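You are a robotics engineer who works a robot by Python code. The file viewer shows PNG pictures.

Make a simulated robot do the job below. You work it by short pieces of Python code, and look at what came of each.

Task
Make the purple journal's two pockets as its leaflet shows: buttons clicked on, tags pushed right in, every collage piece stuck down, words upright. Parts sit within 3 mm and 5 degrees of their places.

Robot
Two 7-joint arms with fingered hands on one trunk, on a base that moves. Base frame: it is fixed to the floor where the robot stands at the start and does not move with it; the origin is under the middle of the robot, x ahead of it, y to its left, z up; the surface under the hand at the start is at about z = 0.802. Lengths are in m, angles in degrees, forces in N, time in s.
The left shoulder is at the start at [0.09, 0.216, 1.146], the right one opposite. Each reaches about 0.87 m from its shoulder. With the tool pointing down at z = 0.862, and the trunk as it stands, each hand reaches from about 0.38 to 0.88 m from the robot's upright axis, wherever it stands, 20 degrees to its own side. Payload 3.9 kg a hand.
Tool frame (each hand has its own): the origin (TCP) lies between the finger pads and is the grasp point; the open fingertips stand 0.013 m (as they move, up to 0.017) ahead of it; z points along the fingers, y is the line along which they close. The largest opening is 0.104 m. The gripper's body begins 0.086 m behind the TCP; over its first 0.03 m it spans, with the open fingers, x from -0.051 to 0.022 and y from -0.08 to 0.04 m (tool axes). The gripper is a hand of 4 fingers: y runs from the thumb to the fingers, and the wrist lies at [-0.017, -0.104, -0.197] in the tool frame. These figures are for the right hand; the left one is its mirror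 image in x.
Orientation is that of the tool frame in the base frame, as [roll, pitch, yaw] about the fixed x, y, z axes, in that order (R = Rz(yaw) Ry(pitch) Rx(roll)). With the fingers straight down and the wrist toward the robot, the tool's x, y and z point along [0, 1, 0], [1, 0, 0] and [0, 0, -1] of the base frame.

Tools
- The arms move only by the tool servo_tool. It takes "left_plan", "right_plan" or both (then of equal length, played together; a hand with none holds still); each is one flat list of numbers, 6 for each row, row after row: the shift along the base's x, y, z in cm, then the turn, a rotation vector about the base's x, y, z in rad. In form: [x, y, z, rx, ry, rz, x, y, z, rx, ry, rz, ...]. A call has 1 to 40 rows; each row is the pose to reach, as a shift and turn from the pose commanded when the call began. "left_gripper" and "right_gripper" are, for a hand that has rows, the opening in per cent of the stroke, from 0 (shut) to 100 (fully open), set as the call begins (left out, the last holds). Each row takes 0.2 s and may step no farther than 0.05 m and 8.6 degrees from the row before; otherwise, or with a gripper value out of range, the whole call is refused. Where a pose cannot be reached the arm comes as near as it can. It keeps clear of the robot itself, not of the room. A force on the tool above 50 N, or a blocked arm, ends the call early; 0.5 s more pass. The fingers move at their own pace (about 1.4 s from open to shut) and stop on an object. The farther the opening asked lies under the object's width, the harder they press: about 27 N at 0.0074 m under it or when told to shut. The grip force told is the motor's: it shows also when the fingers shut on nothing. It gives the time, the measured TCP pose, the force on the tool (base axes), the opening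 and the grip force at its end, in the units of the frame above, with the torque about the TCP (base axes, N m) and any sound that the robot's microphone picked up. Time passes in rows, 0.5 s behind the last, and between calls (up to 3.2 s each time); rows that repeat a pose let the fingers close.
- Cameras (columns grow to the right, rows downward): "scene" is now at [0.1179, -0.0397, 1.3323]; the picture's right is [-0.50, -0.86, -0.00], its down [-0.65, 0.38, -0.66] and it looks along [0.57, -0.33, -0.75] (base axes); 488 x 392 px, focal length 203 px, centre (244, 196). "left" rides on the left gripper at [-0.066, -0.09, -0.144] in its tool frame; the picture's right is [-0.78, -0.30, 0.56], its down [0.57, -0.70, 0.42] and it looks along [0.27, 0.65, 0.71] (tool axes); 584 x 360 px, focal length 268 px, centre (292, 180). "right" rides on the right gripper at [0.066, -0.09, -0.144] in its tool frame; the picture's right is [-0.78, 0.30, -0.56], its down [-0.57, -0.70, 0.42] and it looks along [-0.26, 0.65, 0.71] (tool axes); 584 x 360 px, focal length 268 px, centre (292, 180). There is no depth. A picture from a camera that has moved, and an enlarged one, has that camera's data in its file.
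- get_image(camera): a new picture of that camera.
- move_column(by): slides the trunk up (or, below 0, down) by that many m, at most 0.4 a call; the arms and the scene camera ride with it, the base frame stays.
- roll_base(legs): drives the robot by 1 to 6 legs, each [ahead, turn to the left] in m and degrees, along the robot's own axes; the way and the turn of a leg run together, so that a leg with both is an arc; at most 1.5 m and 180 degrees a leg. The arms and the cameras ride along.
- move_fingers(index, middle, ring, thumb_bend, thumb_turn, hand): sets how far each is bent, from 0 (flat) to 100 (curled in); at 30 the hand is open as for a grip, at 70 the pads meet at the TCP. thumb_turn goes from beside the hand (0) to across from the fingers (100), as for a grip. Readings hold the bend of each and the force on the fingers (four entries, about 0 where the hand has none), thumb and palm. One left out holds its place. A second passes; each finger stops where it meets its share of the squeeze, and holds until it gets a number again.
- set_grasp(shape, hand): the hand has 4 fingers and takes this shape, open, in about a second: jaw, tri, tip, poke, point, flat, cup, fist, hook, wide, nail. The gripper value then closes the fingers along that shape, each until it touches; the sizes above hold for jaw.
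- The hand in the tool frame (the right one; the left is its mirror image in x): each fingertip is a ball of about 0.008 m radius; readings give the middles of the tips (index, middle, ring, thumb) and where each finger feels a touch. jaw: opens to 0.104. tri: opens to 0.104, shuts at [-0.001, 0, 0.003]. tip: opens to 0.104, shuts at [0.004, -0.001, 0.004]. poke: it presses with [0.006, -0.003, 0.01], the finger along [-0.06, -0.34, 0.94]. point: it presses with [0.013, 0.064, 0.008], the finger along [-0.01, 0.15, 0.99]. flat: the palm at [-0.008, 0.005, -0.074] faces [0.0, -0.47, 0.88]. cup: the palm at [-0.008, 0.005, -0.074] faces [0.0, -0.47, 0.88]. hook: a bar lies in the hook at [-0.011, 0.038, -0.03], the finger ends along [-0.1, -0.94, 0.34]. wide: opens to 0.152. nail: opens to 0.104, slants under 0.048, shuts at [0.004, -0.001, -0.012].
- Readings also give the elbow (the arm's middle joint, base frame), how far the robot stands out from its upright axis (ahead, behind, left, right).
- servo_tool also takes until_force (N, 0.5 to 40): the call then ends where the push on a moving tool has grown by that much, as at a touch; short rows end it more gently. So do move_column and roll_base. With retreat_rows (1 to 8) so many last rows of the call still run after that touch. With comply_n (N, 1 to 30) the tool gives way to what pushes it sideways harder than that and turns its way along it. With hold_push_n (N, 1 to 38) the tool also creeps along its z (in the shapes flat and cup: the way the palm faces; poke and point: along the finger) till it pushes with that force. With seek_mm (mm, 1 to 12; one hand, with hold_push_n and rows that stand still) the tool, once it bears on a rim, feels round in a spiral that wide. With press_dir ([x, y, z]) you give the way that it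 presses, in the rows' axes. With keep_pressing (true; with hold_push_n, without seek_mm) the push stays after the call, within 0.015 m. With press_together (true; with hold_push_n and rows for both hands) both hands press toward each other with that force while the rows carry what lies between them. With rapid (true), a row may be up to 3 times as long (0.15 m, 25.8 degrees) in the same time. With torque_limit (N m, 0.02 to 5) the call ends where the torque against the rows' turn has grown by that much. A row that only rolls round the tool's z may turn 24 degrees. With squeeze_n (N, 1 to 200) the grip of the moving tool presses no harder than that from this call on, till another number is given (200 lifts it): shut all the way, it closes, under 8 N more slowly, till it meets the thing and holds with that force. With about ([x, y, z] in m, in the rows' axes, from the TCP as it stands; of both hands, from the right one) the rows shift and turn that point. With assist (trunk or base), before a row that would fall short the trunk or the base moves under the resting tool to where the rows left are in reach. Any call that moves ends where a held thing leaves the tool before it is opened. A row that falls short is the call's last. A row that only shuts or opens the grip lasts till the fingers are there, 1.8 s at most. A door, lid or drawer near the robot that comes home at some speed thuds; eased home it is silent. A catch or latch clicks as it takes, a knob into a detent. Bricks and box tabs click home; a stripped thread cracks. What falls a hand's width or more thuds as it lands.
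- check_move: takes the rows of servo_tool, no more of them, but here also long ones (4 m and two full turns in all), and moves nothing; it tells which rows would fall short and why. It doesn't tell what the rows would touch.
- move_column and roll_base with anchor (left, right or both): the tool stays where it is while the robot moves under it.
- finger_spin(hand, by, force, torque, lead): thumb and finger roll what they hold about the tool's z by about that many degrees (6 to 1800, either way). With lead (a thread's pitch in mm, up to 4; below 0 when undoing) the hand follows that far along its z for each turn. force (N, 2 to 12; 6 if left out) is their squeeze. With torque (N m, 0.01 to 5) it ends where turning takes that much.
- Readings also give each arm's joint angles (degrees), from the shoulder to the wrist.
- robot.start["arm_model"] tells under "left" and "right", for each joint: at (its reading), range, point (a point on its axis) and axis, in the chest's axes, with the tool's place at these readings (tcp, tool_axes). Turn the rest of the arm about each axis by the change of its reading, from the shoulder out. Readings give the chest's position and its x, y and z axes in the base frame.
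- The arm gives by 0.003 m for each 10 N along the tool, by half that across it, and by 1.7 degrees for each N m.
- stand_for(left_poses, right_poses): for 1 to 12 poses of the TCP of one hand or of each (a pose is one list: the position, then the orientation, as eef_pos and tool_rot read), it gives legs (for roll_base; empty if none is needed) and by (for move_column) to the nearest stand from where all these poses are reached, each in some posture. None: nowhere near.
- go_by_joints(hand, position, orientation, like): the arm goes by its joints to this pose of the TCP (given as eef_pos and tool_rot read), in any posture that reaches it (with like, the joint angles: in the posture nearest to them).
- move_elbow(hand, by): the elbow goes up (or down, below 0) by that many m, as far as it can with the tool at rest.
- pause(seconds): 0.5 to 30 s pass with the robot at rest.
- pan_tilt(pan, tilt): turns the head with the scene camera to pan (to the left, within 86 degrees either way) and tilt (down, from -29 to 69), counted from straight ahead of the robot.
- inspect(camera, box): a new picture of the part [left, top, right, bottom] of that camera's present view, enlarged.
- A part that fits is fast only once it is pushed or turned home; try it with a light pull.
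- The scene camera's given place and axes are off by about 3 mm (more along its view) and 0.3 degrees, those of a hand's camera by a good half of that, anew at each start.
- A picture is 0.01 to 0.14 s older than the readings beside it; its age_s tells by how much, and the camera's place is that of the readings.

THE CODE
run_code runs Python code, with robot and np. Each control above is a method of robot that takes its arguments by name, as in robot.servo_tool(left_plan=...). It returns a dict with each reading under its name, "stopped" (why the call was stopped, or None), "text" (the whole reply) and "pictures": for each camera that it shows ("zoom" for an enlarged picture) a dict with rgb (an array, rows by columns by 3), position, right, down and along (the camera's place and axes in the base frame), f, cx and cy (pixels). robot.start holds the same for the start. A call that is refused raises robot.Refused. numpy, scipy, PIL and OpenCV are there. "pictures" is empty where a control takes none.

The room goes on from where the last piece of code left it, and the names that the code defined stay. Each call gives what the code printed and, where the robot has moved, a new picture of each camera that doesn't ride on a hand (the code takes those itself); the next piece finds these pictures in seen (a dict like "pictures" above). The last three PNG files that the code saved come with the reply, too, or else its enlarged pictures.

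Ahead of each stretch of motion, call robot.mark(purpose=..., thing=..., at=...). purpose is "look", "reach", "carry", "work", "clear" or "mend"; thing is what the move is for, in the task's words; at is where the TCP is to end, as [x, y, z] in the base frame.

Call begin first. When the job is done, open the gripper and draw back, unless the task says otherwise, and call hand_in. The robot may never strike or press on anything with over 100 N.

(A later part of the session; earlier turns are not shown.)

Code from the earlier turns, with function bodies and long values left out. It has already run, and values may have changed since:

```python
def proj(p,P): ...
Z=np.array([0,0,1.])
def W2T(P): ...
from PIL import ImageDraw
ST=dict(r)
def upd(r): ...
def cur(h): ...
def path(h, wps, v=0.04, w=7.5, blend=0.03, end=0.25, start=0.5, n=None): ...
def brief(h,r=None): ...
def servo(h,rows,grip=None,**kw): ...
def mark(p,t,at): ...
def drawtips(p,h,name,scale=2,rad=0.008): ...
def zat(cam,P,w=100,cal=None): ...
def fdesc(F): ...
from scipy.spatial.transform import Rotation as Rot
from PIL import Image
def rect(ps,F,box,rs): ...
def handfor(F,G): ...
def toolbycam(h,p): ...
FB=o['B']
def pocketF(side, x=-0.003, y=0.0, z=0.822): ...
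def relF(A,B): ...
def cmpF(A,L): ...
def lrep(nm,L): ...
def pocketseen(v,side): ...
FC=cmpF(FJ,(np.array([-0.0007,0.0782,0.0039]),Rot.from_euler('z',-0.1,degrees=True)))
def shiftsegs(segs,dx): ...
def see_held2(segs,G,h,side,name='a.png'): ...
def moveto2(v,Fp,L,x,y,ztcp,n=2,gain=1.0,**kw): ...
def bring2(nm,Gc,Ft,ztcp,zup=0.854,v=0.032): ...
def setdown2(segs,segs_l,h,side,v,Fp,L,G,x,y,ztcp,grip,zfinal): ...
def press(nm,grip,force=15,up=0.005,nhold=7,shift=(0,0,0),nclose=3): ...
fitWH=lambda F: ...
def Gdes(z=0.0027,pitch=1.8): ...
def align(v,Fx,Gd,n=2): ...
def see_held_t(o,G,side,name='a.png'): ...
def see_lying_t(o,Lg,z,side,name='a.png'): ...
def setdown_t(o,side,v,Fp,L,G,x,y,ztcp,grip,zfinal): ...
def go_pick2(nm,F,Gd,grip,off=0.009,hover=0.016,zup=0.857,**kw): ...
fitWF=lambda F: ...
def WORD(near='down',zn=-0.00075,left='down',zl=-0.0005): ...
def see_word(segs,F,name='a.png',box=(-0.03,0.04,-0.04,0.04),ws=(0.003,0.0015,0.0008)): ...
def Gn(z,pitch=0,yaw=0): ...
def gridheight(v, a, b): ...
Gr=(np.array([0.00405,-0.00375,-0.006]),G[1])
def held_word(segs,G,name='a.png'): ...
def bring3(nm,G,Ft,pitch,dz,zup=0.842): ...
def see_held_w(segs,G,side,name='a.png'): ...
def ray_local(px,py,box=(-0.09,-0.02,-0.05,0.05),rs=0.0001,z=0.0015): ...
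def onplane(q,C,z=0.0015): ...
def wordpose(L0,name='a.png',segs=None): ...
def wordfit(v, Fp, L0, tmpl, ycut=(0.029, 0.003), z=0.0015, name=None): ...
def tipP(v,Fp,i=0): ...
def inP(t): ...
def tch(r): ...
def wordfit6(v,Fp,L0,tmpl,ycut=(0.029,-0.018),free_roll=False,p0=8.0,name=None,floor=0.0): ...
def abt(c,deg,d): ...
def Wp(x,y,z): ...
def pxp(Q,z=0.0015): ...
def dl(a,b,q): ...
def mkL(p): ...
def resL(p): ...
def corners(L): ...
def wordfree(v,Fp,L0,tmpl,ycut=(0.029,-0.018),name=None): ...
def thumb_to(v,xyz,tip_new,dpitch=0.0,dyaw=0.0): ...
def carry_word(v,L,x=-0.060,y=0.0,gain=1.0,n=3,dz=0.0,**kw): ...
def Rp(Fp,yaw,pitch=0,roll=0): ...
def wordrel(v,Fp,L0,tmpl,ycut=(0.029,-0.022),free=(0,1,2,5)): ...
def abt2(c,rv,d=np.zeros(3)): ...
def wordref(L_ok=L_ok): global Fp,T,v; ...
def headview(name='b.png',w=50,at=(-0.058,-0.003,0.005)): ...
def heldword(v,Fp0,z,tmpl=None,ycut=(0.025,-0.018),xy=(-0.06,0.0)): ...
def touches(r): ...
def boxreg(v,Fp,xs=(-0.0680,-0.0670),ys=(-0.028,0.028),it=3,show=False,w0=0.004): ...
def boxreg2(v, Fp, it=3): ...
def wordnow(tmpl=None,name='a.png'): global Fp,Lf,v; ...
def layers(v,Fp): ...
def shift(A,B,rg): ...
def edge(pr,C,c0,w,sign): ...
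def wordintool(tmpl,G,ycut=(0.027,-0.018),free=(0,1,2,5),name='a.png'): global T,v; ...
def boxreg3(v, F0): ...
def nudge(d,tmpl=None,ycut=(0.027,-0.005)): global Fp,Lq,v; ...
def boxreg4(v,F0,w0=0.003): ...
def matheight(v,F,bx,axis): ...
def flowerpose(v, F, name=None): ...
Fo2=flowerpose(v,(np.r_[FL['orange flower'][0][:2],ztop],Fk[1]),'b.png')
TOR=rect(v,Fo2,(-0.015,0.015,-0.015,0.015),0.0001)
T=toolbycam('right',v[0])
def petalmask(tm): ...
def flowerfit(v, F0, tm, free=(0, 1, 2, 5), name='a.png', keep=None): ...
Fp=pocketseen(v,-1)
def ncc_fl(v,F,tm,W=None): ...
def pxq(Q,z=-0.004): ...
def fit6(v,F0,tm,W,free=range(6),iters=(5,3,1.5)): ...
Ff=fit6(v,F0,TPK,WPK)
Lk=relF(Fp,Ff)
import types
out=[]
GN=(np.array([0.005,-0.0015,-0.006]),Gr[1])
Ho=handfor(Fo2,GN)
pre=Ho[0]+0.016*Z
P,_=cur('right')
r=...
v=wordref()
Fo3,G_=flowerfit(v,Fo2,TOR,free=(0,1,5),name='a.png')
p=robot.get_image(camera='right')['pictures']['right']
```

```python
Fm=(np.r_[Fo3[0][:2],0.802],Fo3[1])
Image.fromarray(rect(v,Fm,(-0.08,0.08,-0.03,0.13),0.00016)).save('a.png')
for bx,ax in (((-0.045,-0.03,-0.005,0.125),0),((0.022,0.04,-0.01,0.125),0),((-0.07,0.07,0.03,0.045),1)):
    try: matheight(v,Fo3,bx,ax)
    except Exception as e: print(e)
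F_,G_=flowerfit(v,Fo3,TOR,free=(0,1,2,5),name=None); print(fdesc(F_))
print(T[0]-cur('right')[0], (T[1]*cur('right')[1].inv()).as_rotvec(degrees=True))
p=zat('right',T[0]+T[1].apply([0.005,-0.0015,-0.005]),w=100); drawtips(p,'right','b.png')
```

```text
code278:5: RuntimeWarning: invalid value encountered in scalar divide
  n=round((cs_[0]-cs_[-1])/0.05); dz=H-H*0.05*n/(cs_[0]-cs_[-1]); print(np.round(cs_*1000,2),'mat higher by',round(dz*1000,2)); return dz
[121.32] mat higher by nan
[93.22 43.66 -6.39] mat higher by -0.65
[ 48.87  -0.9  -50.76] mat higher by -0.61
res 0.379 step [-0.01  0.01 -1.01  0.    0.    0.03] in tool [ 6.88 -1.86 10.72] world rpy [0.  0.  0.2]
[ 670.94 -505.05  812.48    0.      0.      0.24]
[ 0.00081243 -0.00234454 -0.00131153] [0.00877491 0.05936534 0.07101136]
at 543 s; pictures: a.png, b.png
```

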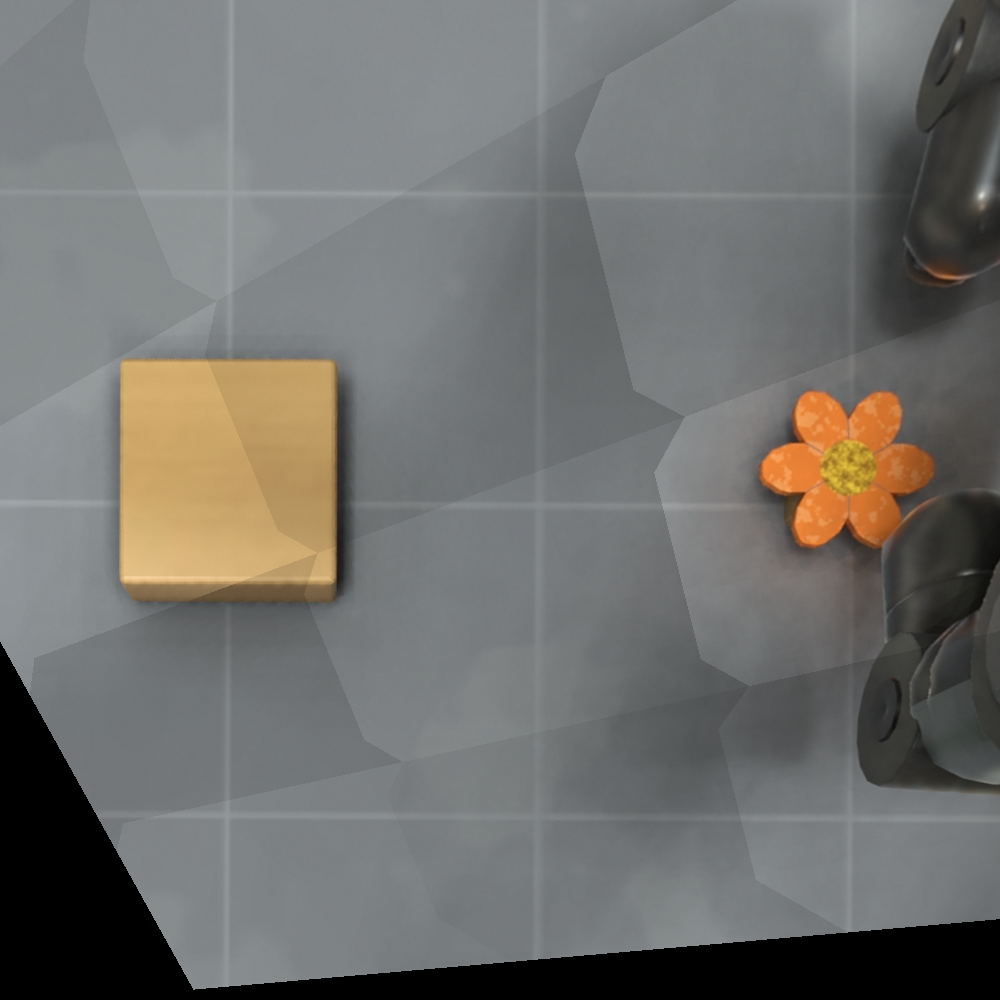

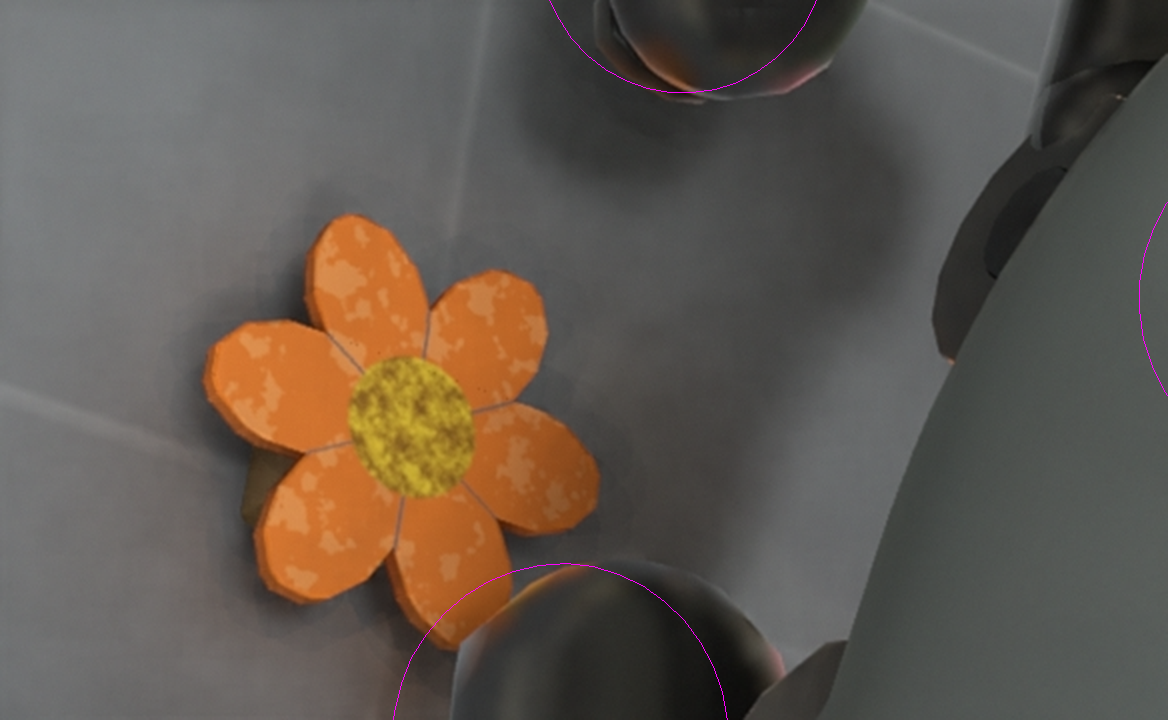

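```python
def drawtipsT(p,T,name,scale=2,extra=()):
    im=Image.fromarray(p['rgb'].astype('uint8')).resize((p['rgb'].shape[1]*scale,p['rgb'].shape[0]*scale),Image.LANCZOS); d=ImageDraw.Draw(im)
    for i in (0,3):
        C=T[0]+T[1].apply(ST['right_fingertips'][i]); n=C-p['position']; n/=np.linalg.norm(n); e1=np.cross(n,[1,0.3,0]); e1/=np.linalg.norm(e1); e2=np.cross(n,e1)
        t=np.linspace(0,2*np.pi,40)[:,None]; d.line([tuple(q) for q in proj(p,C+0.008*(np.cos(t)*e1+np.sin(t)*e2))*scale],fill=(255,0,255))
    for X in extra: d.line([tuple(q) for q in proj(p,X)*scale],fill=(0,255,255))
    im.save(name)
Gnow=(np.array([0.00695,-0.00197,0.0105]),G_[1]); Fo4=cmpF(T,Gnow)
GN=(np.array([0.005,-0.0015,-0.0062]),Gr[1])
d=Fo4[0]-T[1].apply(GN[0])-T[0]; print(np.round(W2T(d)*1000,1))
rows=np.array([np.r_[d[:2]*100*min(1,k*1.6),d[2]*100*k,0,0,0] for k in (0.25,0.55,0.8,0.94,1.0)])
r=servo('right',rows)
v=wordref(); F_,G_=flowerfit(v,cmpF(T,GN),TOR,free=(0,1,2,5),name='a.png',keep=lambda x,y:(x>-0.001)|(y>0.002))
matheight(v,Fo3,(0.022,0.04,-0.01,0.125),0); print(fdesc(F_), W2T(T[0]))
p=zat('right',T[0]+T[1].apply([0.005,-0.0015,-0.005]),w=130); drawtipsT(p,T,'b.png')
p=zat('scene',Fo3[0],w=50); Image.fromarray(p['rgb']).resize((976,784),Image.LANCZOS).save('c.png')
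```

```text
[ -0.1   2.  -16.7]
right t 544.5 abz [ 669.7 -510.3  808.1] tilt [0.2 0. ] yaw -13.9 F [ 0.4 -0.7 -0.4] gap 0.0295 grip 0.1 ff [0.1, 0.0, 0.0, 0.1, 0.1, 0.1] stopped None
   tips [[8.9, 22.7, -12.1], [-11.4, -2.7, -46.0], [-30.1, -6.8, -53.5], [1.4, -23.4, -12.9]] bend [71.0, 93.0, 95.0, 50.0, 100.0] q [61, 59, -74, 84, 47, -54, 69] elbow [ 0.26 -0.64  1.08]
   | right joints allow a turn about the tool's z of: [80.0, -80.0]
res 0.384 step [-0.25 -0.07  0.33  0.    0.   -0.27] in tool [ 5.01 -1.93 -6.53] world rpy [-0.1  0.2  0. ]
[93.63 40.45] mat higher by 8.84
[ 670.51 -504.49  813.99   -0.09    0.15    0.03] [ 0.67115192 -0.50981631  0.80746398]
at 545 s; pictures: scene, a.png, b.png, c.png
```

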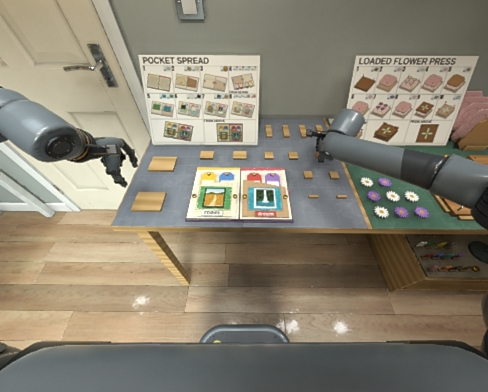

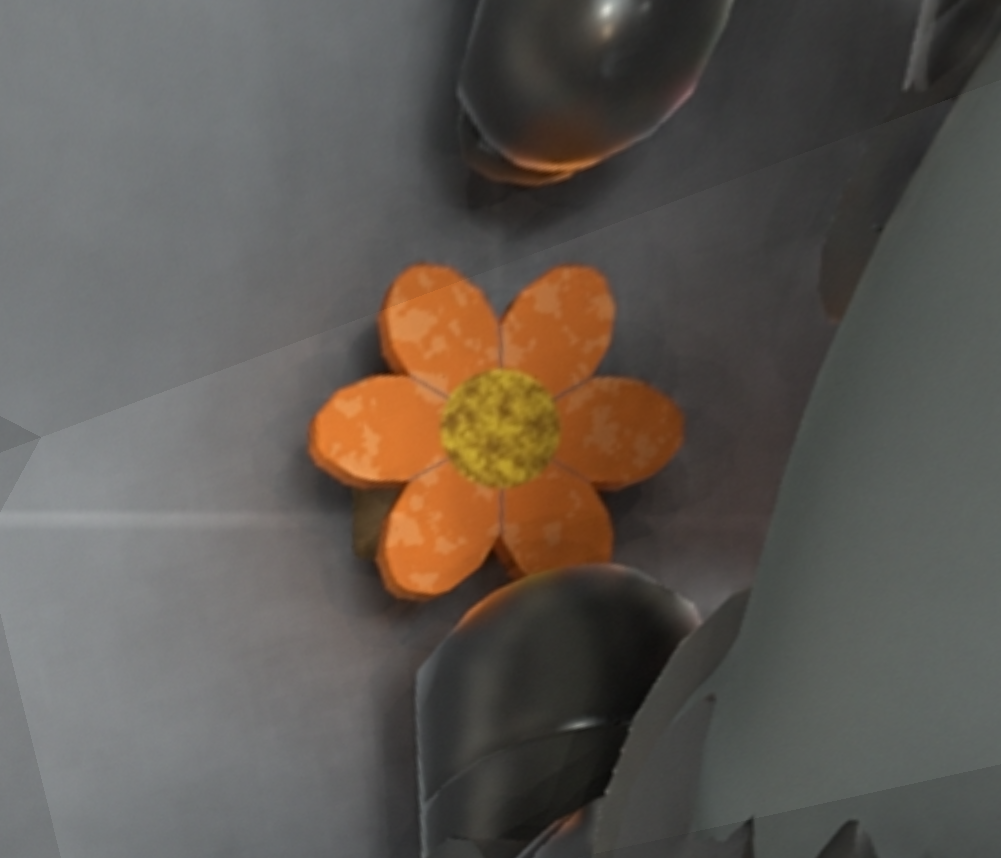

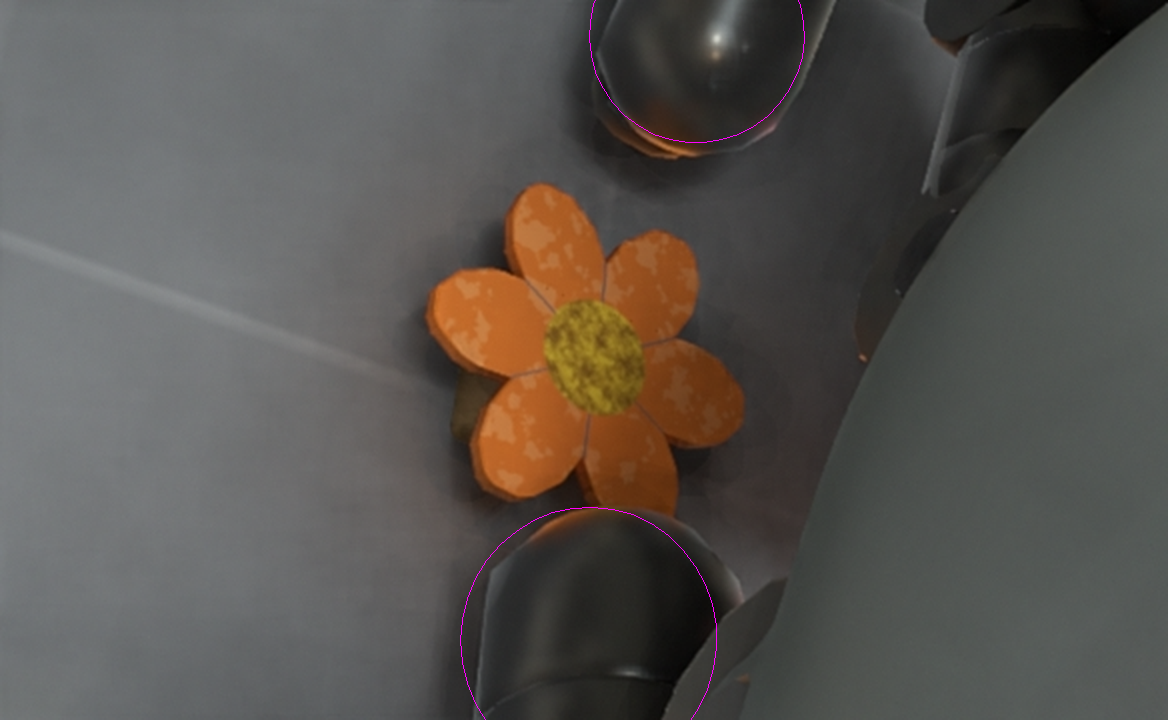

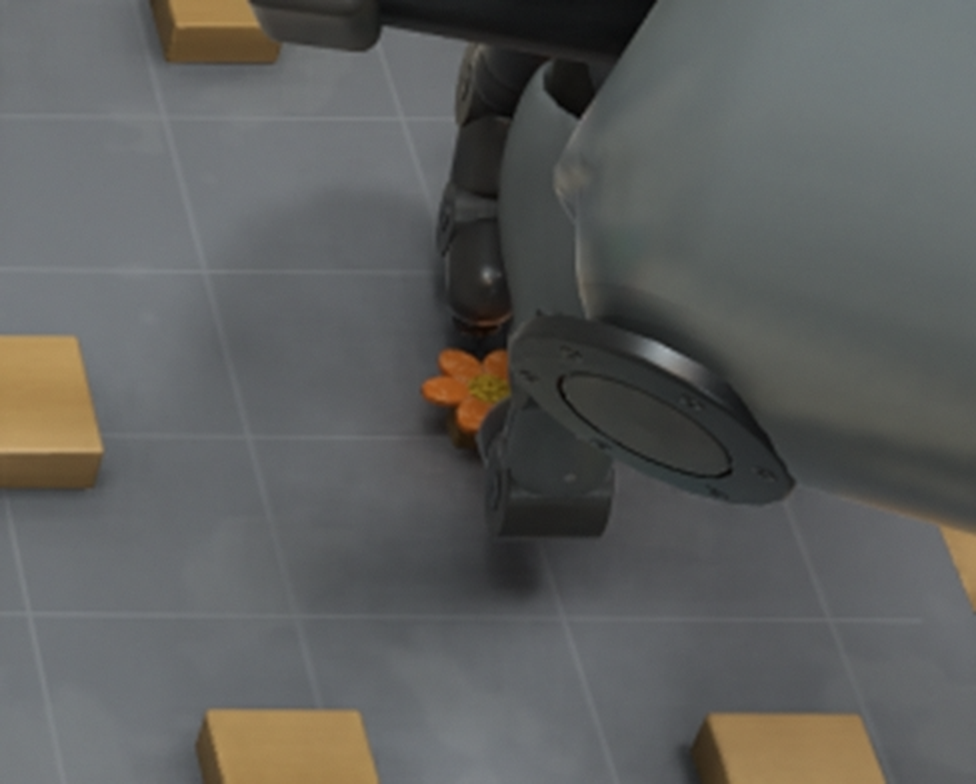

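```python
r=servo('right',np.zeros((2,6)),grip=0,squeeze_n=4); tch(r)
v=wordref(); F_,G_=flowerfit(v,cmpF(T,G_),TOR,free=range(6),name='a.png',keep=lambda x,y:(x>-0.001)|(y>0.004))
p=zat('right',T[0]+T[1].apply([0.005,-0.0015,-0.005]),w=100); drawtipsT(p,T,'b.png')
p=zat('scene',Fo3[0],w=40); Image.fromarray(p['rgb']).resize((976,784),Image.LANCZOS).save('c.png')
```

```text
right t 546.1 abz [ 669.7 -510.5  808.5] tilt [0.1 0. ] yaw -14.0 F [1.9 0.6 2. ] gap 0.0181 grip 3.9 ff [4.5, 0.0, 0.0, 0.0, 3.3, 0.0] stopped None
   tips [[8.8, 15.8, -11.5], [-10.3, -3.2, -51.4], [-29.5, -7.5, -60.4], [0.9, -19.2, -13.4]] bend [73.0, 97.0, 99.0, 50.0, 100.0] q [61, 59, -74, 84, 47, -54, 69] elbow [ 0.26 -0.64  1.08]
   | right joints allow a turn about the tool's z of: [80.0, -80.0]
['right_mean force: [0.98, -0.22, 0.72]', 'right_touch: [[0.0092, 0.0098, -0.0047], -, -, [0.0032, -0.0141, -0.0047]]']
res 0.496 step [-0.32  0.45 -1.31 -0.34 -0.16  0.17] in tool [ 4.8  -1.52 -5.22] world rpy [-0.4 -0.   0.1]
at 546 s; pictures: scene, a.png, b.png, c.png
```

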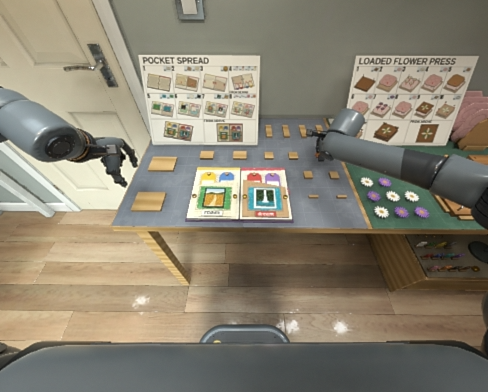

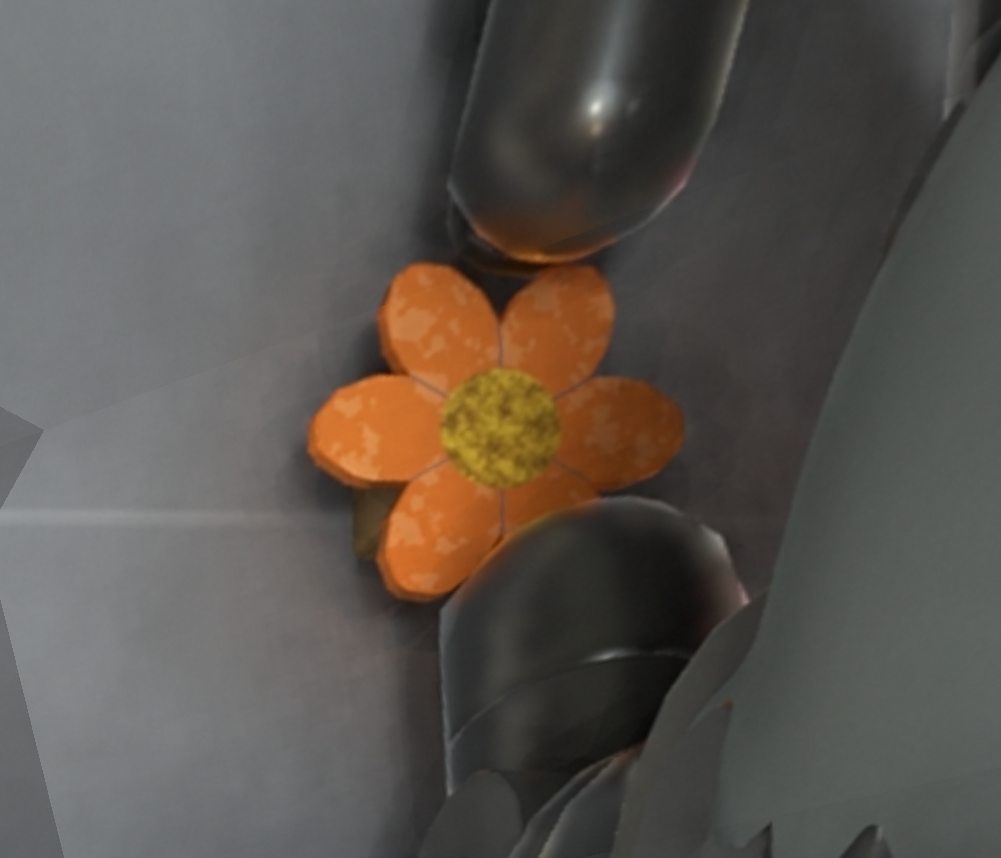

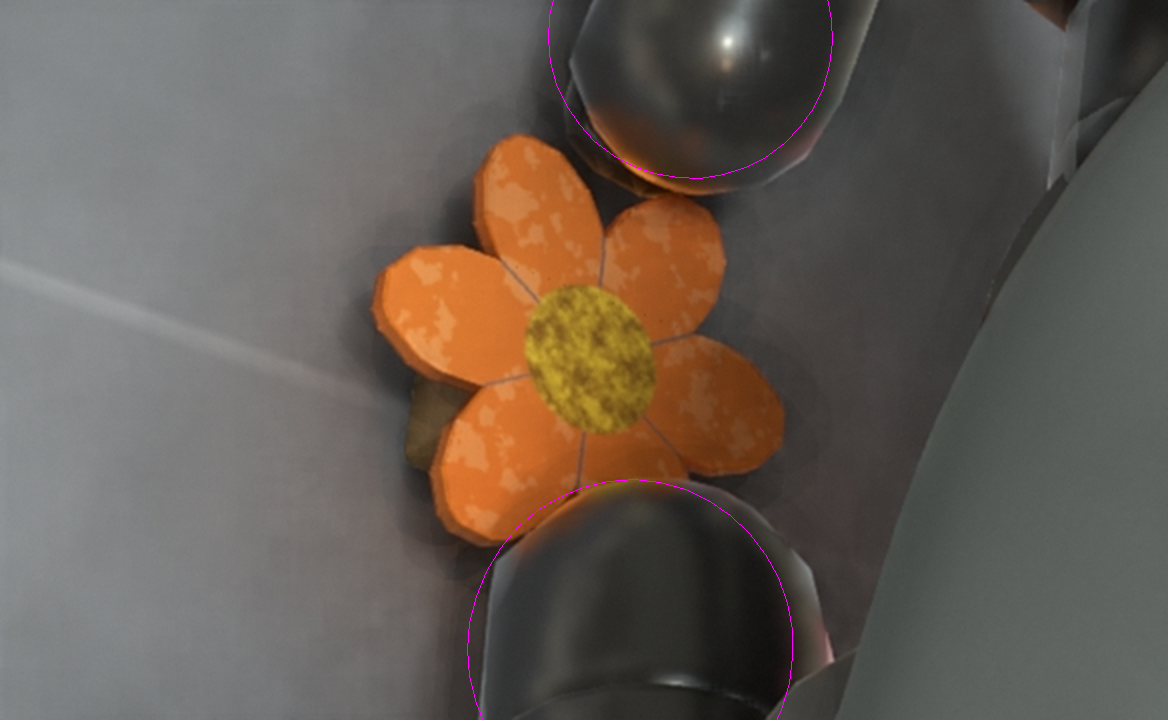

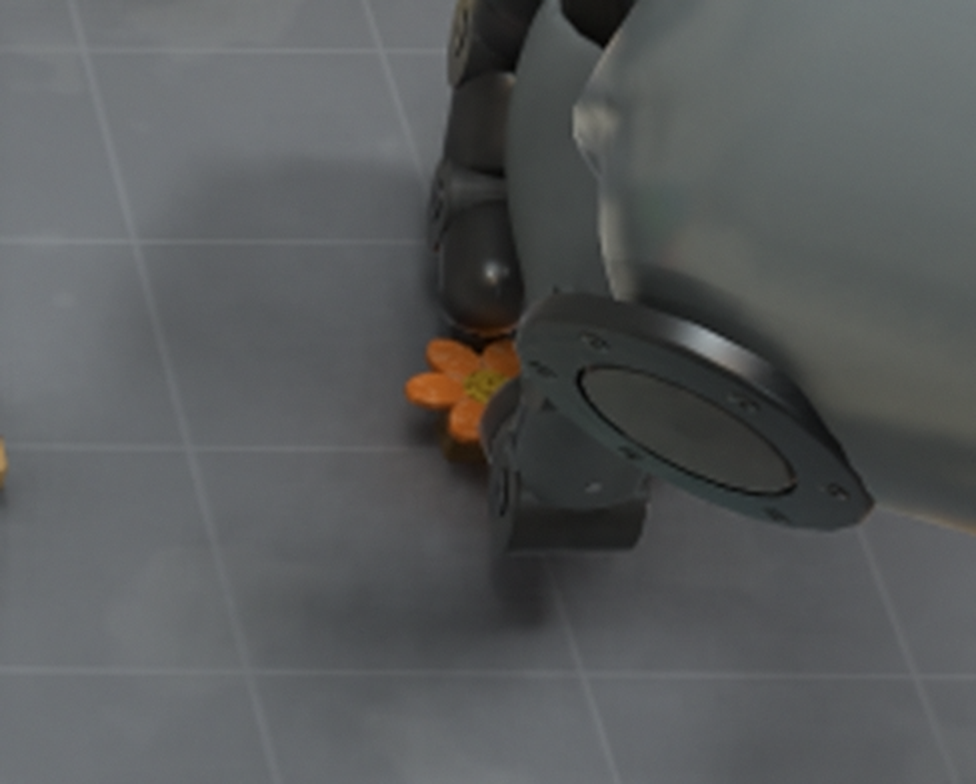

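```python
Gor=(np.array([0.005,-0.0018,-0.0057]),Gr[1])
Fto=pocketF(1,-0.0252,0.018,0.8255); Hto=handfor(Fto,Gor); print(np.round(W2T(Hto[0])*1000,1))
mark('carry','orange flower',Hto[0])
r=servo('right',np.array([[0,0,z,0,0,0] for z in (0.2,0.7,1.5)])); tch(r)
v=wordref(); KP=lambda x,y:(x>-0.001)|(y>0.004)
F_,G_=flowerfit(v,cmpF(T,Gor),TOR,free=range(6),name='b.png',keep=KP)
if np.linalg.norm(G_[0]-Gor[0])<0.003 and r['right_gripper_force']>2.5 and r['right_finger_gap']>0.014:
    P,R=cur('right'); pre=Hto[0]+0.010*Z
    r=servo('right',path('right',[(np.r_[P[:2]+0.08*(pre-P)[:2],0.846],None),(np.r_[(0.08*P+0.92*pre)[:2],0.846],Hto[1]),(pre,None)],v=0.04,blend=0.03,start=0.35,end=0.15)); tch(r)
    v=wordref(); F_,G_=flowerfit(v,cmpF(T,Gor),TOR,free=range(6),name='b.png',keep=KP)
    Fp=pocketseen(v,1); print(fdesc(Fp)); Fp=boxreg4(v,Fp); print(fdesc(Fp)); lrep('flower',relF(Fp,F_))
    Image.fromarray(rect(v,Fp,(-0.08,0.05,-0.055,0.08),0.00013)).save('a.png')
```

```text
[ 437.  -122.7  819.8]
right t 547.1 abz [ 670.4 -509.3  822. ] tilt [ 0.1 -0.1] yaw -13.9 F [-0.9 -0.5 -0.4] gap 0.0175 grip 3.7 ff [3.4, 0.0, 0.0, 0.0, 3.4, 0.1] stopped None
   tips [[9.1, 14.7, -10.9], [-10.6, -3.0, -54.1], [-29.9, -5.5, -60.2], [0.1, -19.0, -13.0]] bend [73.0, 98.0, 99.0, 50.0, 100.0] q [62, 60, -74, 85, 48, -55, 68] elbow [ 0.25 -0.65  1.08]
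   | right joints allow a turn about the tool's z of: [80.0, -80.0]
['right_touch: [[0.0092, 0.0097, -0.0046], -, -, [0.0025, -0.014, -0.005]]']
res 0.586 step [-0.11 -0.1  -1.12 -0.18  0.    1.89] in tool [ 4.39 -1.18 -4.59] world rpy [-0.2  0.2  2.2]
right t 550.2 abz [ 437.2 -120.2  829.5] tilt [-0.1  0.4] yaw -15.0 F [ 1.5  0.1 -0.1] gap 0.0175 grip 3.9 ff [3.4, 0.0, 0.0, 0.0, 3.4, 0.1] stopped None
   tips [[8.3, 14.1, -11.8], [-10.6, -3.0, -54.1], [-29.2, -5.6, -60.9], [1.1, -20.3, -13.3]] bend [73.0, 98.0, 100.0, 50.0, 100.0] q [68, 20, -82, 106, 34, -101, 114] elbow [ 0.31 -0.46  1.03]
   | right joints allow a turn about the tool's z of: [60.0, -270.0]
['right_touch: [[0.0109, 0.0094, -0.0042], -, -, [0.0041, -0.0139, -0.0042]]']
res 0.560 step [-0.7   0.81 -1.75 -0.53 -1.75  0.59] in tool [ 4.85 -1.57 -3.95] world rpy [-0.3 -1.8 -0.2]
  n [77] rms 0.081 x [ 0.92 -0.56 -0.78] [-0.1   0.16 -0.75]
[ 462.25 -136.03  819.15   -0.1     0.16   -1.11]
[ 461.67 -133.62  823.22    0.      0.     -0.36]
flower [-24.99  15.66   9.63] [-0.33 -1.78  0.17]
at 550 s; pictures: scene, b.png, a.png
```

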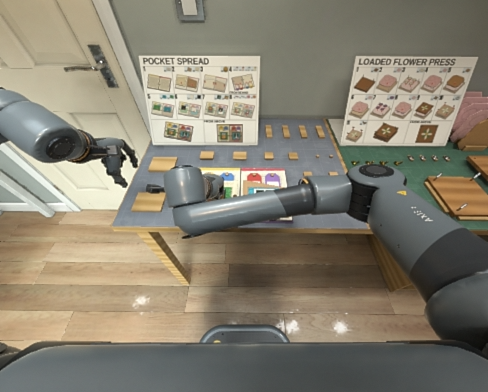

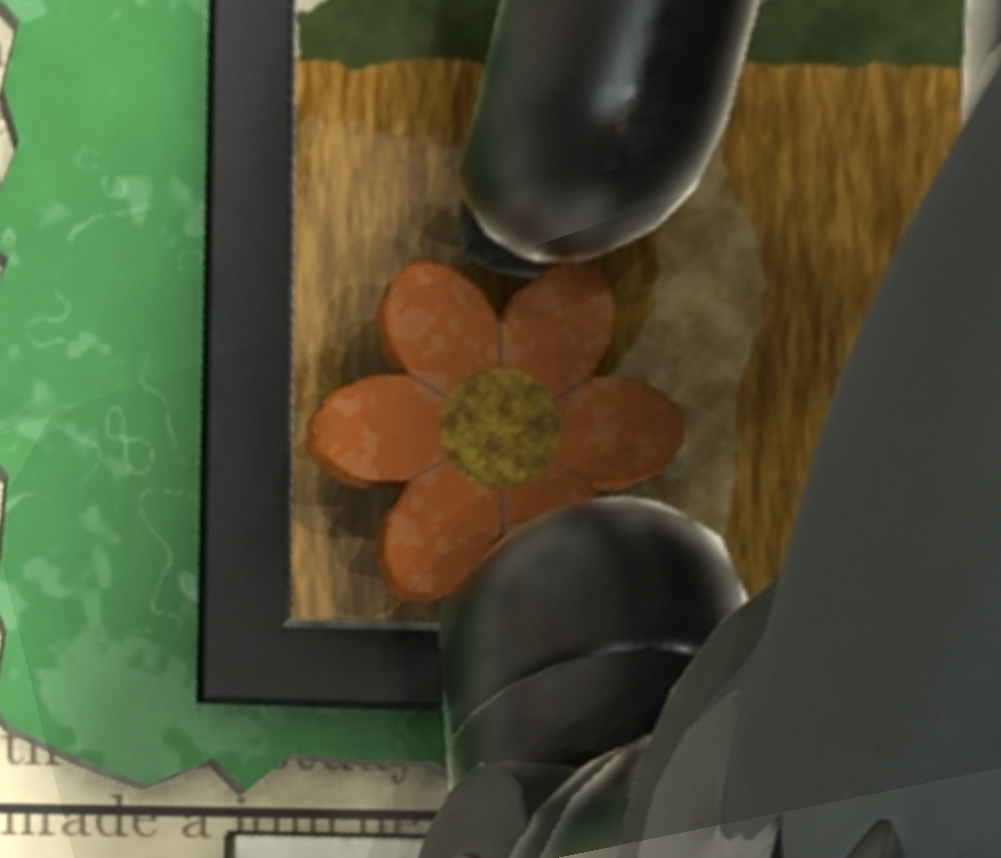

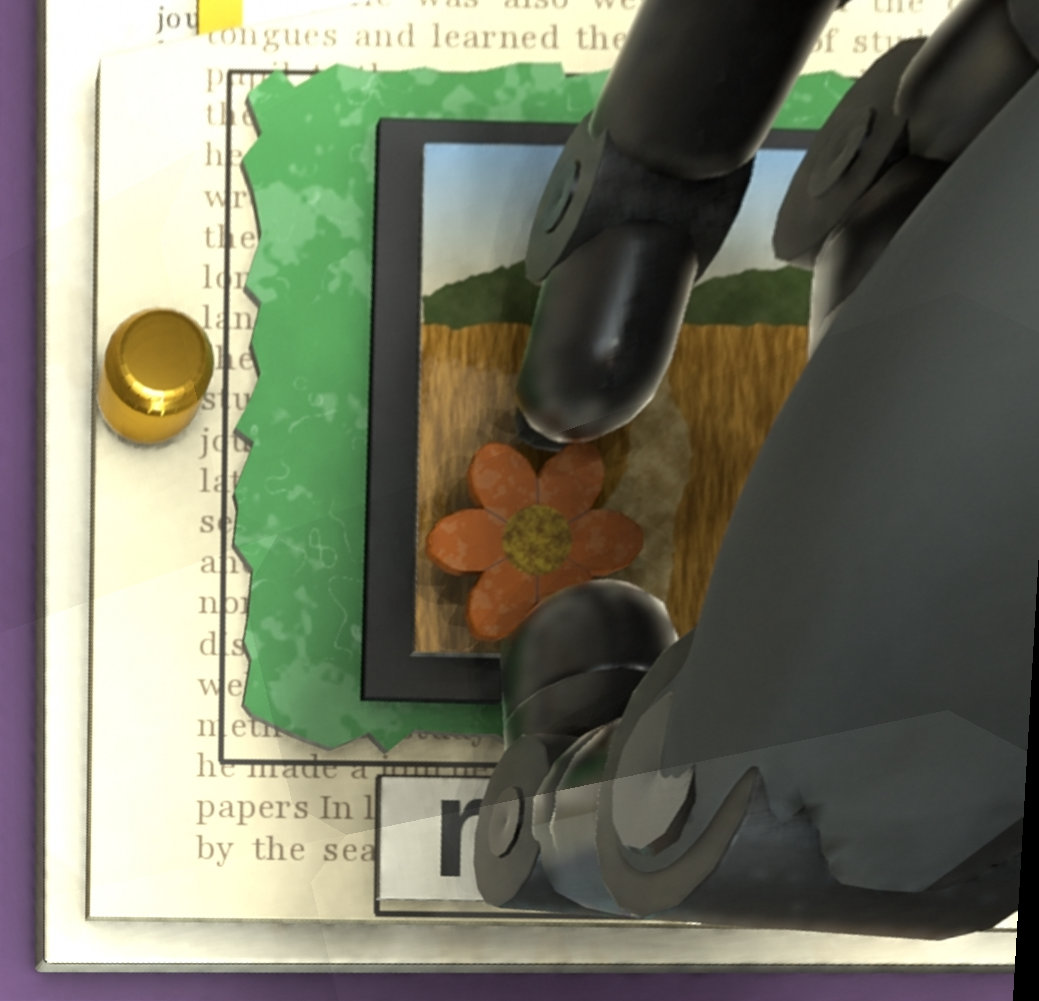

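```python
Fp=pocketseen(v,1); print(fdesc(Fp)); L=relF(Fp,F_); lrep('flower',L)
# flower at a fixed depth along its ray (nails' level)
def atz(v,F,zt):
    T=toolbycam('right',v[0]); c=np.array(v[0]['position']); g=relF(T,F)[0]; cg=relF(T,(c,T[1]))[0]; k=(zt-cg[2])/(g[2]-cg[2]); return (c+(F[0]-c)*k,F[1])
for zt in (-0.0045,-0.0055): lrep(str(zt),relF(Fp,atz(v,F_,zt)))
im=Image.fromarray(rect(v,Fp,(-0.08,0.05,-0.055,0.08),0.00013)); d=ImageDraw.Draw(im)
px=lambda x,y:((0.08-y)/0.00013,(0.05-x)/0.00013)
for (x0,x1,y0,y1) in ((-0.069,-0.051,-0.031,0.031),(-0.07,0.05,-0.069,0.069)): d.rectangle([px(x1,y1),px(x0,y0)],outline=(255,0,0))
im.save('a.png'); print(ST['text'])
```

```text
n [77] rms 0.081 x [ 0.92 -0.56 -0.78] [-0.1   0.16 -0.75]
[ 462.25 -136.03  819.15   -0.1     0.16   -1.11]
flower [-25.86  17.7   13.65] [-0.24 -1.95  0.92]
-0.0045 [-26.14  18.01  14.2 ] [-0.24 -1.95  0.92]
-0.0055 [-26.65  18.57  15.2 ] [-0.24 -1.95  0.92]
t: 550.2
left_eef_pos: [0.4627, 0.0233, 0.9294]
left_tool_rot: [-179.9, -0.2, 87.0]
left_wrist_force: [0.0, 0.2, -0.1]
left_torque: [0.0, 0.02, -0.01]
left_finger_gap: 0.0541
left_gripper_force: 0.1
left_shape: tip
left_bend: [49.0, 93.0, 95.0, 50.0, 100.0]
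left_finger forces: [0.1, 0.0, 0.0, 0.1, 0.0, 0.0]
left_fingertips: [[-0.01, 0.034, 0.004], [0.011, -0.0032, -0.0462], [0.03, -0.0069, -0.0535], [0.0, -0.0348, 0.0034]]
left_joint angles: [16.0, 100.1, -15.4, 116.3, -103.9, 55.5, -139.4]
left_elbow: [0.0996, 0.2655, 1.1733]
right_eef_pos: [0.4159, -0.1805, 0.8295]
right_tool_rot: [180.0, -0.4, 66.9]
right_wrist_force: [1.5, -0.1, -0.1]
right_torque: [-0.03, 0.04, -0.05]
right_finger_gap: 0.0175
right_gripper_force: 3.9
right_shape: nail
right_bend: [73.0, 98.0, 100.0, 50.0, 100.0]
right_finger forces: [3.4, 0.0, 0.0, 0.0, 3.4, 0.1]
right_fingertips: [[0.0083, 0.0141, -0.0118], [-0.0106, -0.003, -0.0541], [-0.0292, -0.0056, -0.0609], [0.0011, -0.0203, -0.0133]]
right_touch: [[0.0109, 0.0094, -0.0042], -, -, [0.0041, -0.0139, -0.0042]]
right_joint angles: [68.5, 19.5, -81.7, 106.1, 34.2, -101.1, 113.5]
right_elbow: [0.2457, -0.5015, 1.0269]
right joints allow a turn about the tool's z of: [60.0, -270.0]
trunk travel left (down, up): [-0.572, 0.368]
robot x, y, heading: [-0.0831, -0.2233, -7.6]
stands out: [0.563, 0.242, 0.578, 0.304]
chest position: [-0.0798, -0.2238, 1.1213]
chest axes: [[0.9913, -0.1319, -0.0001], [0.1319, 0.9913, -0.0003], [0.0002, 0.0003, 1.0]]
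head pan, tilt: [0.1, 51.9]
at 550 s; pictures: a.png
```

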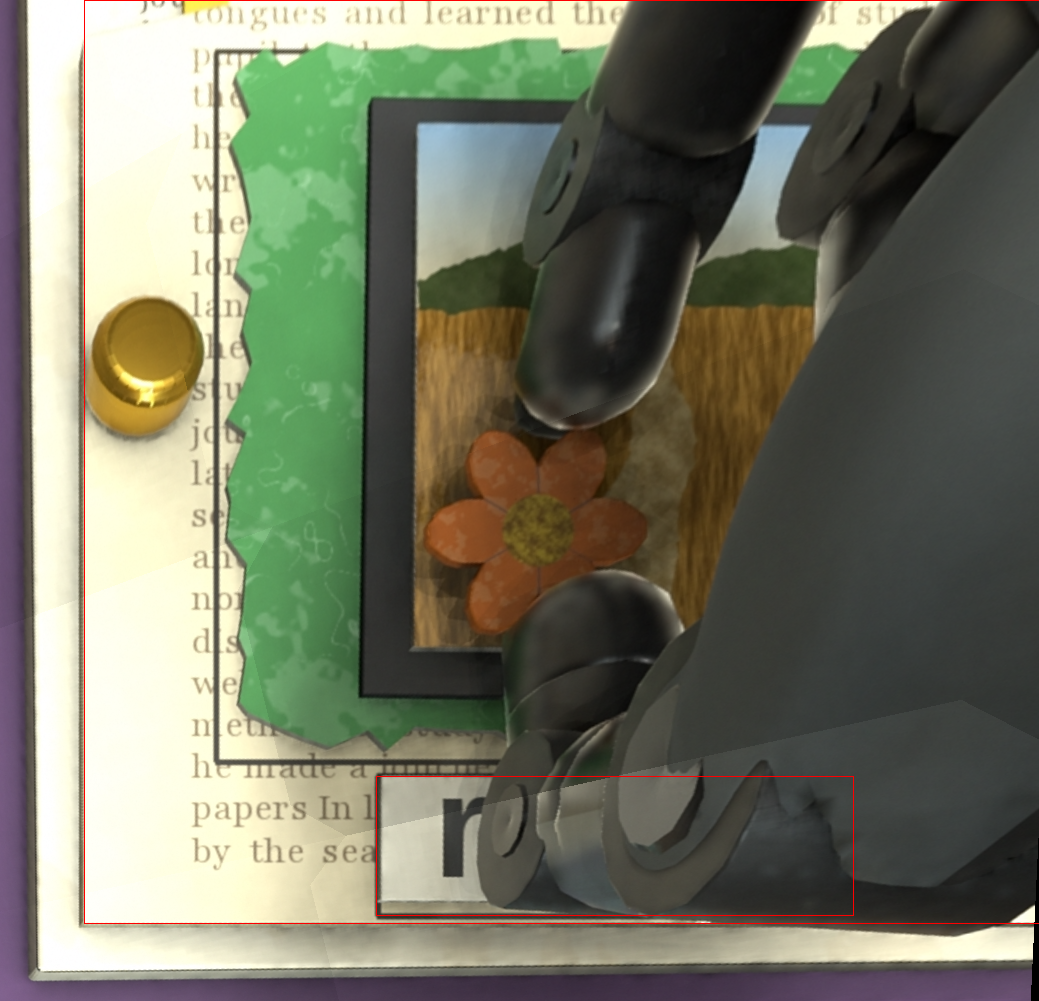

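```python
d=Fp[1].apply([0.0012,-0.0003,0])
rows=np.array([np.r_[d[:2]*100*min(1,(j+1)/2),-z/10,0,0,-np.radians(0.9)*min(1,(j+1)/2)] for j,z in enumerate((3,5.5,7.3,8.4,9.2,10,10.8))])
r=servo('right',rows,until_force=2.5); tch(r)
v=wordref(); F_,G_=flowerfit(v,cmpF(T,(np.array([0.0052,-0.0022,-0.005]),Gor[1])),TOR,free=range(6),name='b.png',keep=KP)
Fp=pocketseen(v,1); print(fdesc(Fp)); L=relF(Fp,F_); lrep('flower',L)
for zt in (-0.0045,-0.0055): lrep(str(zt),relF(Fp,atz(v,F_,zt)))
Image.fromarray(rect(v,(Fp[0]+0.0044*Z,Fp[1]),(-0.06,0.02,-0.03,0.06),0.0001)).save('a.png')
```

```text
right t 552.4 abz [ 438.8 -122.   819.5] tilt [0.1 0.4] yaw -15.5 F [ 0.8 -0.3  0.6] gap 0.0176 grip 4.5 ff [4.8, 0.1, 0.1, 0.1, 4.6, 0.1] stopped stopped in row 7 (right hand): the force on the tool changed by as much as was asked; the commanded pose now lies on the row's line, as far along as the tool got
   tips [[8.6, 15.3, -11.9], [-10.6, -3.0, -54.1], [-29.2, -5.6, -60.9], [1.0, -18.9, -12.7]] bend [73.0, 98.0, 100.0, 50.0, 100.0] q [68, 19, -82, 105, 34, -100, 114] elbow [ 0.31 -0.46  1.03]
   | right joints allow a turn about the tool's z of: [60.0, -260.0]
   | stopped in row 7 (right hand): the force on the tool changed by as much as was asked; the commanded pose now lies on the row's line, as far along as the tool got
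['right_touch: [[0.0095, 0.0105, -0.0051], -, -, [0.0033, -0.0141, -0.0046]]']
res 0.548 step [ 0.33 -0.17 -1.35 -0.95 -1.5   1.87] in tool [ 4.54 -0.99 -3.66] world rpy [-0.7 -1.6  0.6]
  n [73] rms 0.085 x [ 1.37 -0.24 -0.49] [-0.05 -0.06 -0.69]
[ 462.7  -135.7   819.44   -0.05   -0.05   -1.05]
flower [-23.8   16.08   3.66] [-0.62 -1.6   1.69]
-0.0045 [-24.22  16.56   4.51] [-0.62 -1.6   1.69]
-0.0055 [-24.73  17.13   5.51] [-0.62 -1.6   1.69]
at 552 s; pictures: scene, b.png, a.png
```

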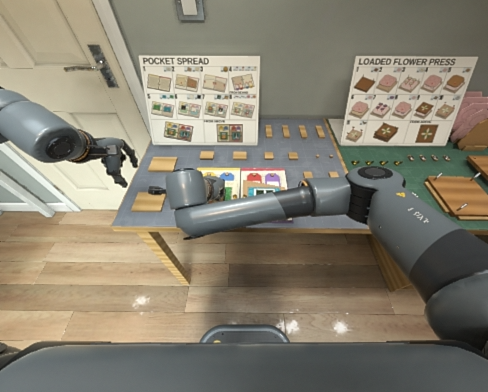

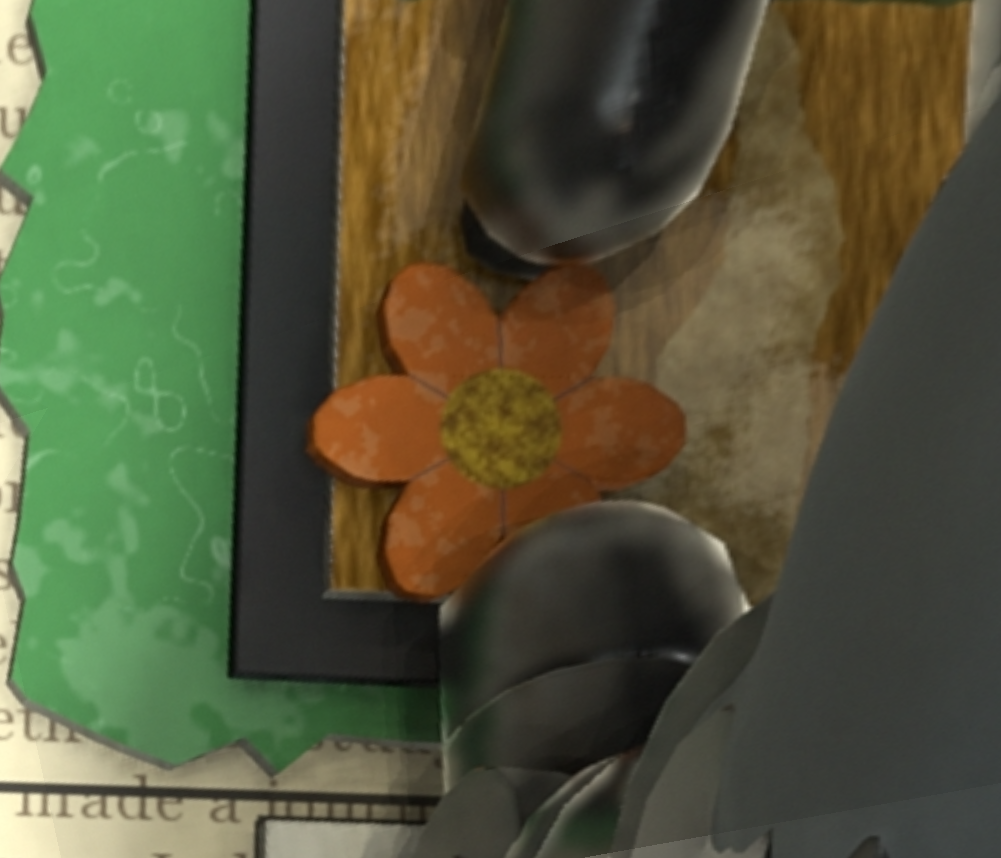

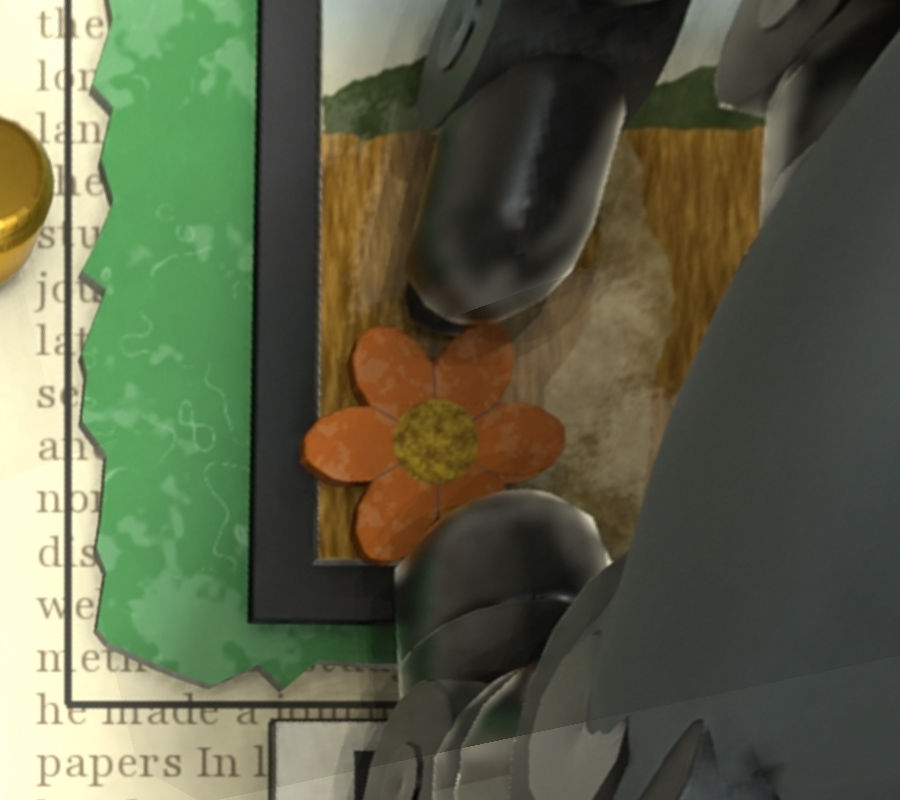

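```python
d=Fp[1].apply([-0.0007,0.0012,0]); c=F_[0]-T[0]; rv=-np.radians(1.2)*Z
r=servo('right',np.array([abt2(c,rv*0.6,d*0.6+0.0007*Z),abt2(c,rv,d+0.0004*Z),abt2(c,rv,d+0.0001*Z)])); tch(r)
def flseen(side,tm,z,F0=None,keep=KP,name='a.png'):
    global v,Fp,Lfl
    v=wordref(); Fp=pocketseen(v,side); F0=cmpF(Fp,(np.array([-0.0252,0.018*side,z]),Rot.identity())) if F0 is None else F0
    F,G=flowerfit(v,F0,tm,free=(0,1,5),name=None,keep=keep); Lfl=relF(Fp,F); print(fdesc(Fp)); lrep('flower',Lfl)
    Image.fromarray(rect(v,(Fp[0]+z*Z,Fp[1]),(-0.06,0.02,-0.045+0.018*side,0.045+0.018*side),0.0001)).save(name); return F
F_=flseen(1,TOR,0.0053,name='b.png')
if np.linalg.norm(Lfl[0][:2]-[-0.0252,0.018])<0.0012:
    mark('clear','orange flower',cur('right')[0]+0.012*Z)
    r=servo('right',np.zeros((1,6)),grip=28); tch(r)
    F_=flseen(1,TOR,0.0053)
```

```text
right t 553.1 abz [ 437.3 -121.1  820.1] tilt [0.1 0.3] yaw -16.8 F [-0.2 -0.  -0.1] gap 0.0176 grip 3.9 ff [4.4, 0.0, 0.0, 0.0, 4.6, 0.0] stopped None
   tips [[7.6, 15.1, -12.1], [-10.6, -3.0, -54.1], [-29.2, -5.6, -60.9], [1.0, -18.9, -12.7]] bend [73.0, 98.0, 100.0, 50.0, 100.0] q [68, 19, -82, 105, 34, -101, 115] elbow [ 0.31 -0.46  1.02]
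   | right joints allow a turn about the tool's z of: [60.0, -270.0]
['right_touch: [[0.0102, 0.0086, -0.0046], -, -, [0.0036, -0.0141, -0.0057]]']
  n [73] rms 0.09 x [ 1.42 -0.25  1.4 ] [-0.02  0.07 -0.55]
res 0.543 step [-0.06 -0.05  0.    0.    0.    0.42] in tool [ 5.05 -1.87 -4.98] world rpy [-0.   0.1 -0.5]
[ 462.76 -135.71  821.33   -0.02    0.07   -0.91]
flower [-25.26  17.95   5.3 ] [0.   0.   0.42]
right t 554.3 abz [ 437.3 -121.2  820.1] tilt [0.1 0.3] yaw -16.8 F [ 0.3 -0.2 -0.4] gap 0.0286 grip 0.1 ff [0.1, 0.0, 0.0, 0.0, 0.0, 0.0] stopped None
   tips [[8.5, 20.7, -11.6], [-10.9, -4.3, -45.9], [-29.5, -8.3, -55.2], [-0.2, -22.5, -12.6]] bend [71.0, 93.0, 96.0, 50.0, 100.0] q [68, 19, -82, 105, 34, -101, 115] elbow [ 0.31 -0.46  1.02]
   | right joints allow a turn about the tool's z of: [60.0, -270.0]
['right_mean force: [0.04, -0.28, -0.33]']
  n [74] rms 0.077 x [ 1.28 -0.28  1.51] [-0.06  0.15 -0.6 ]
res 0.489 step [-0.33 -0.02  0.    0.    0.    1.42] in tool [ 5.07 -2.24 -5.1 ] world rpy [-0.1  0.2  0.5]
[ 462.61 -135.74  821.43   -0.06    0.16   -0.96]
flower [-25.53  17.98   5.3 ] [0.   0.   1.42]
at 554 s; pictures: scene, b.png, a.png
```

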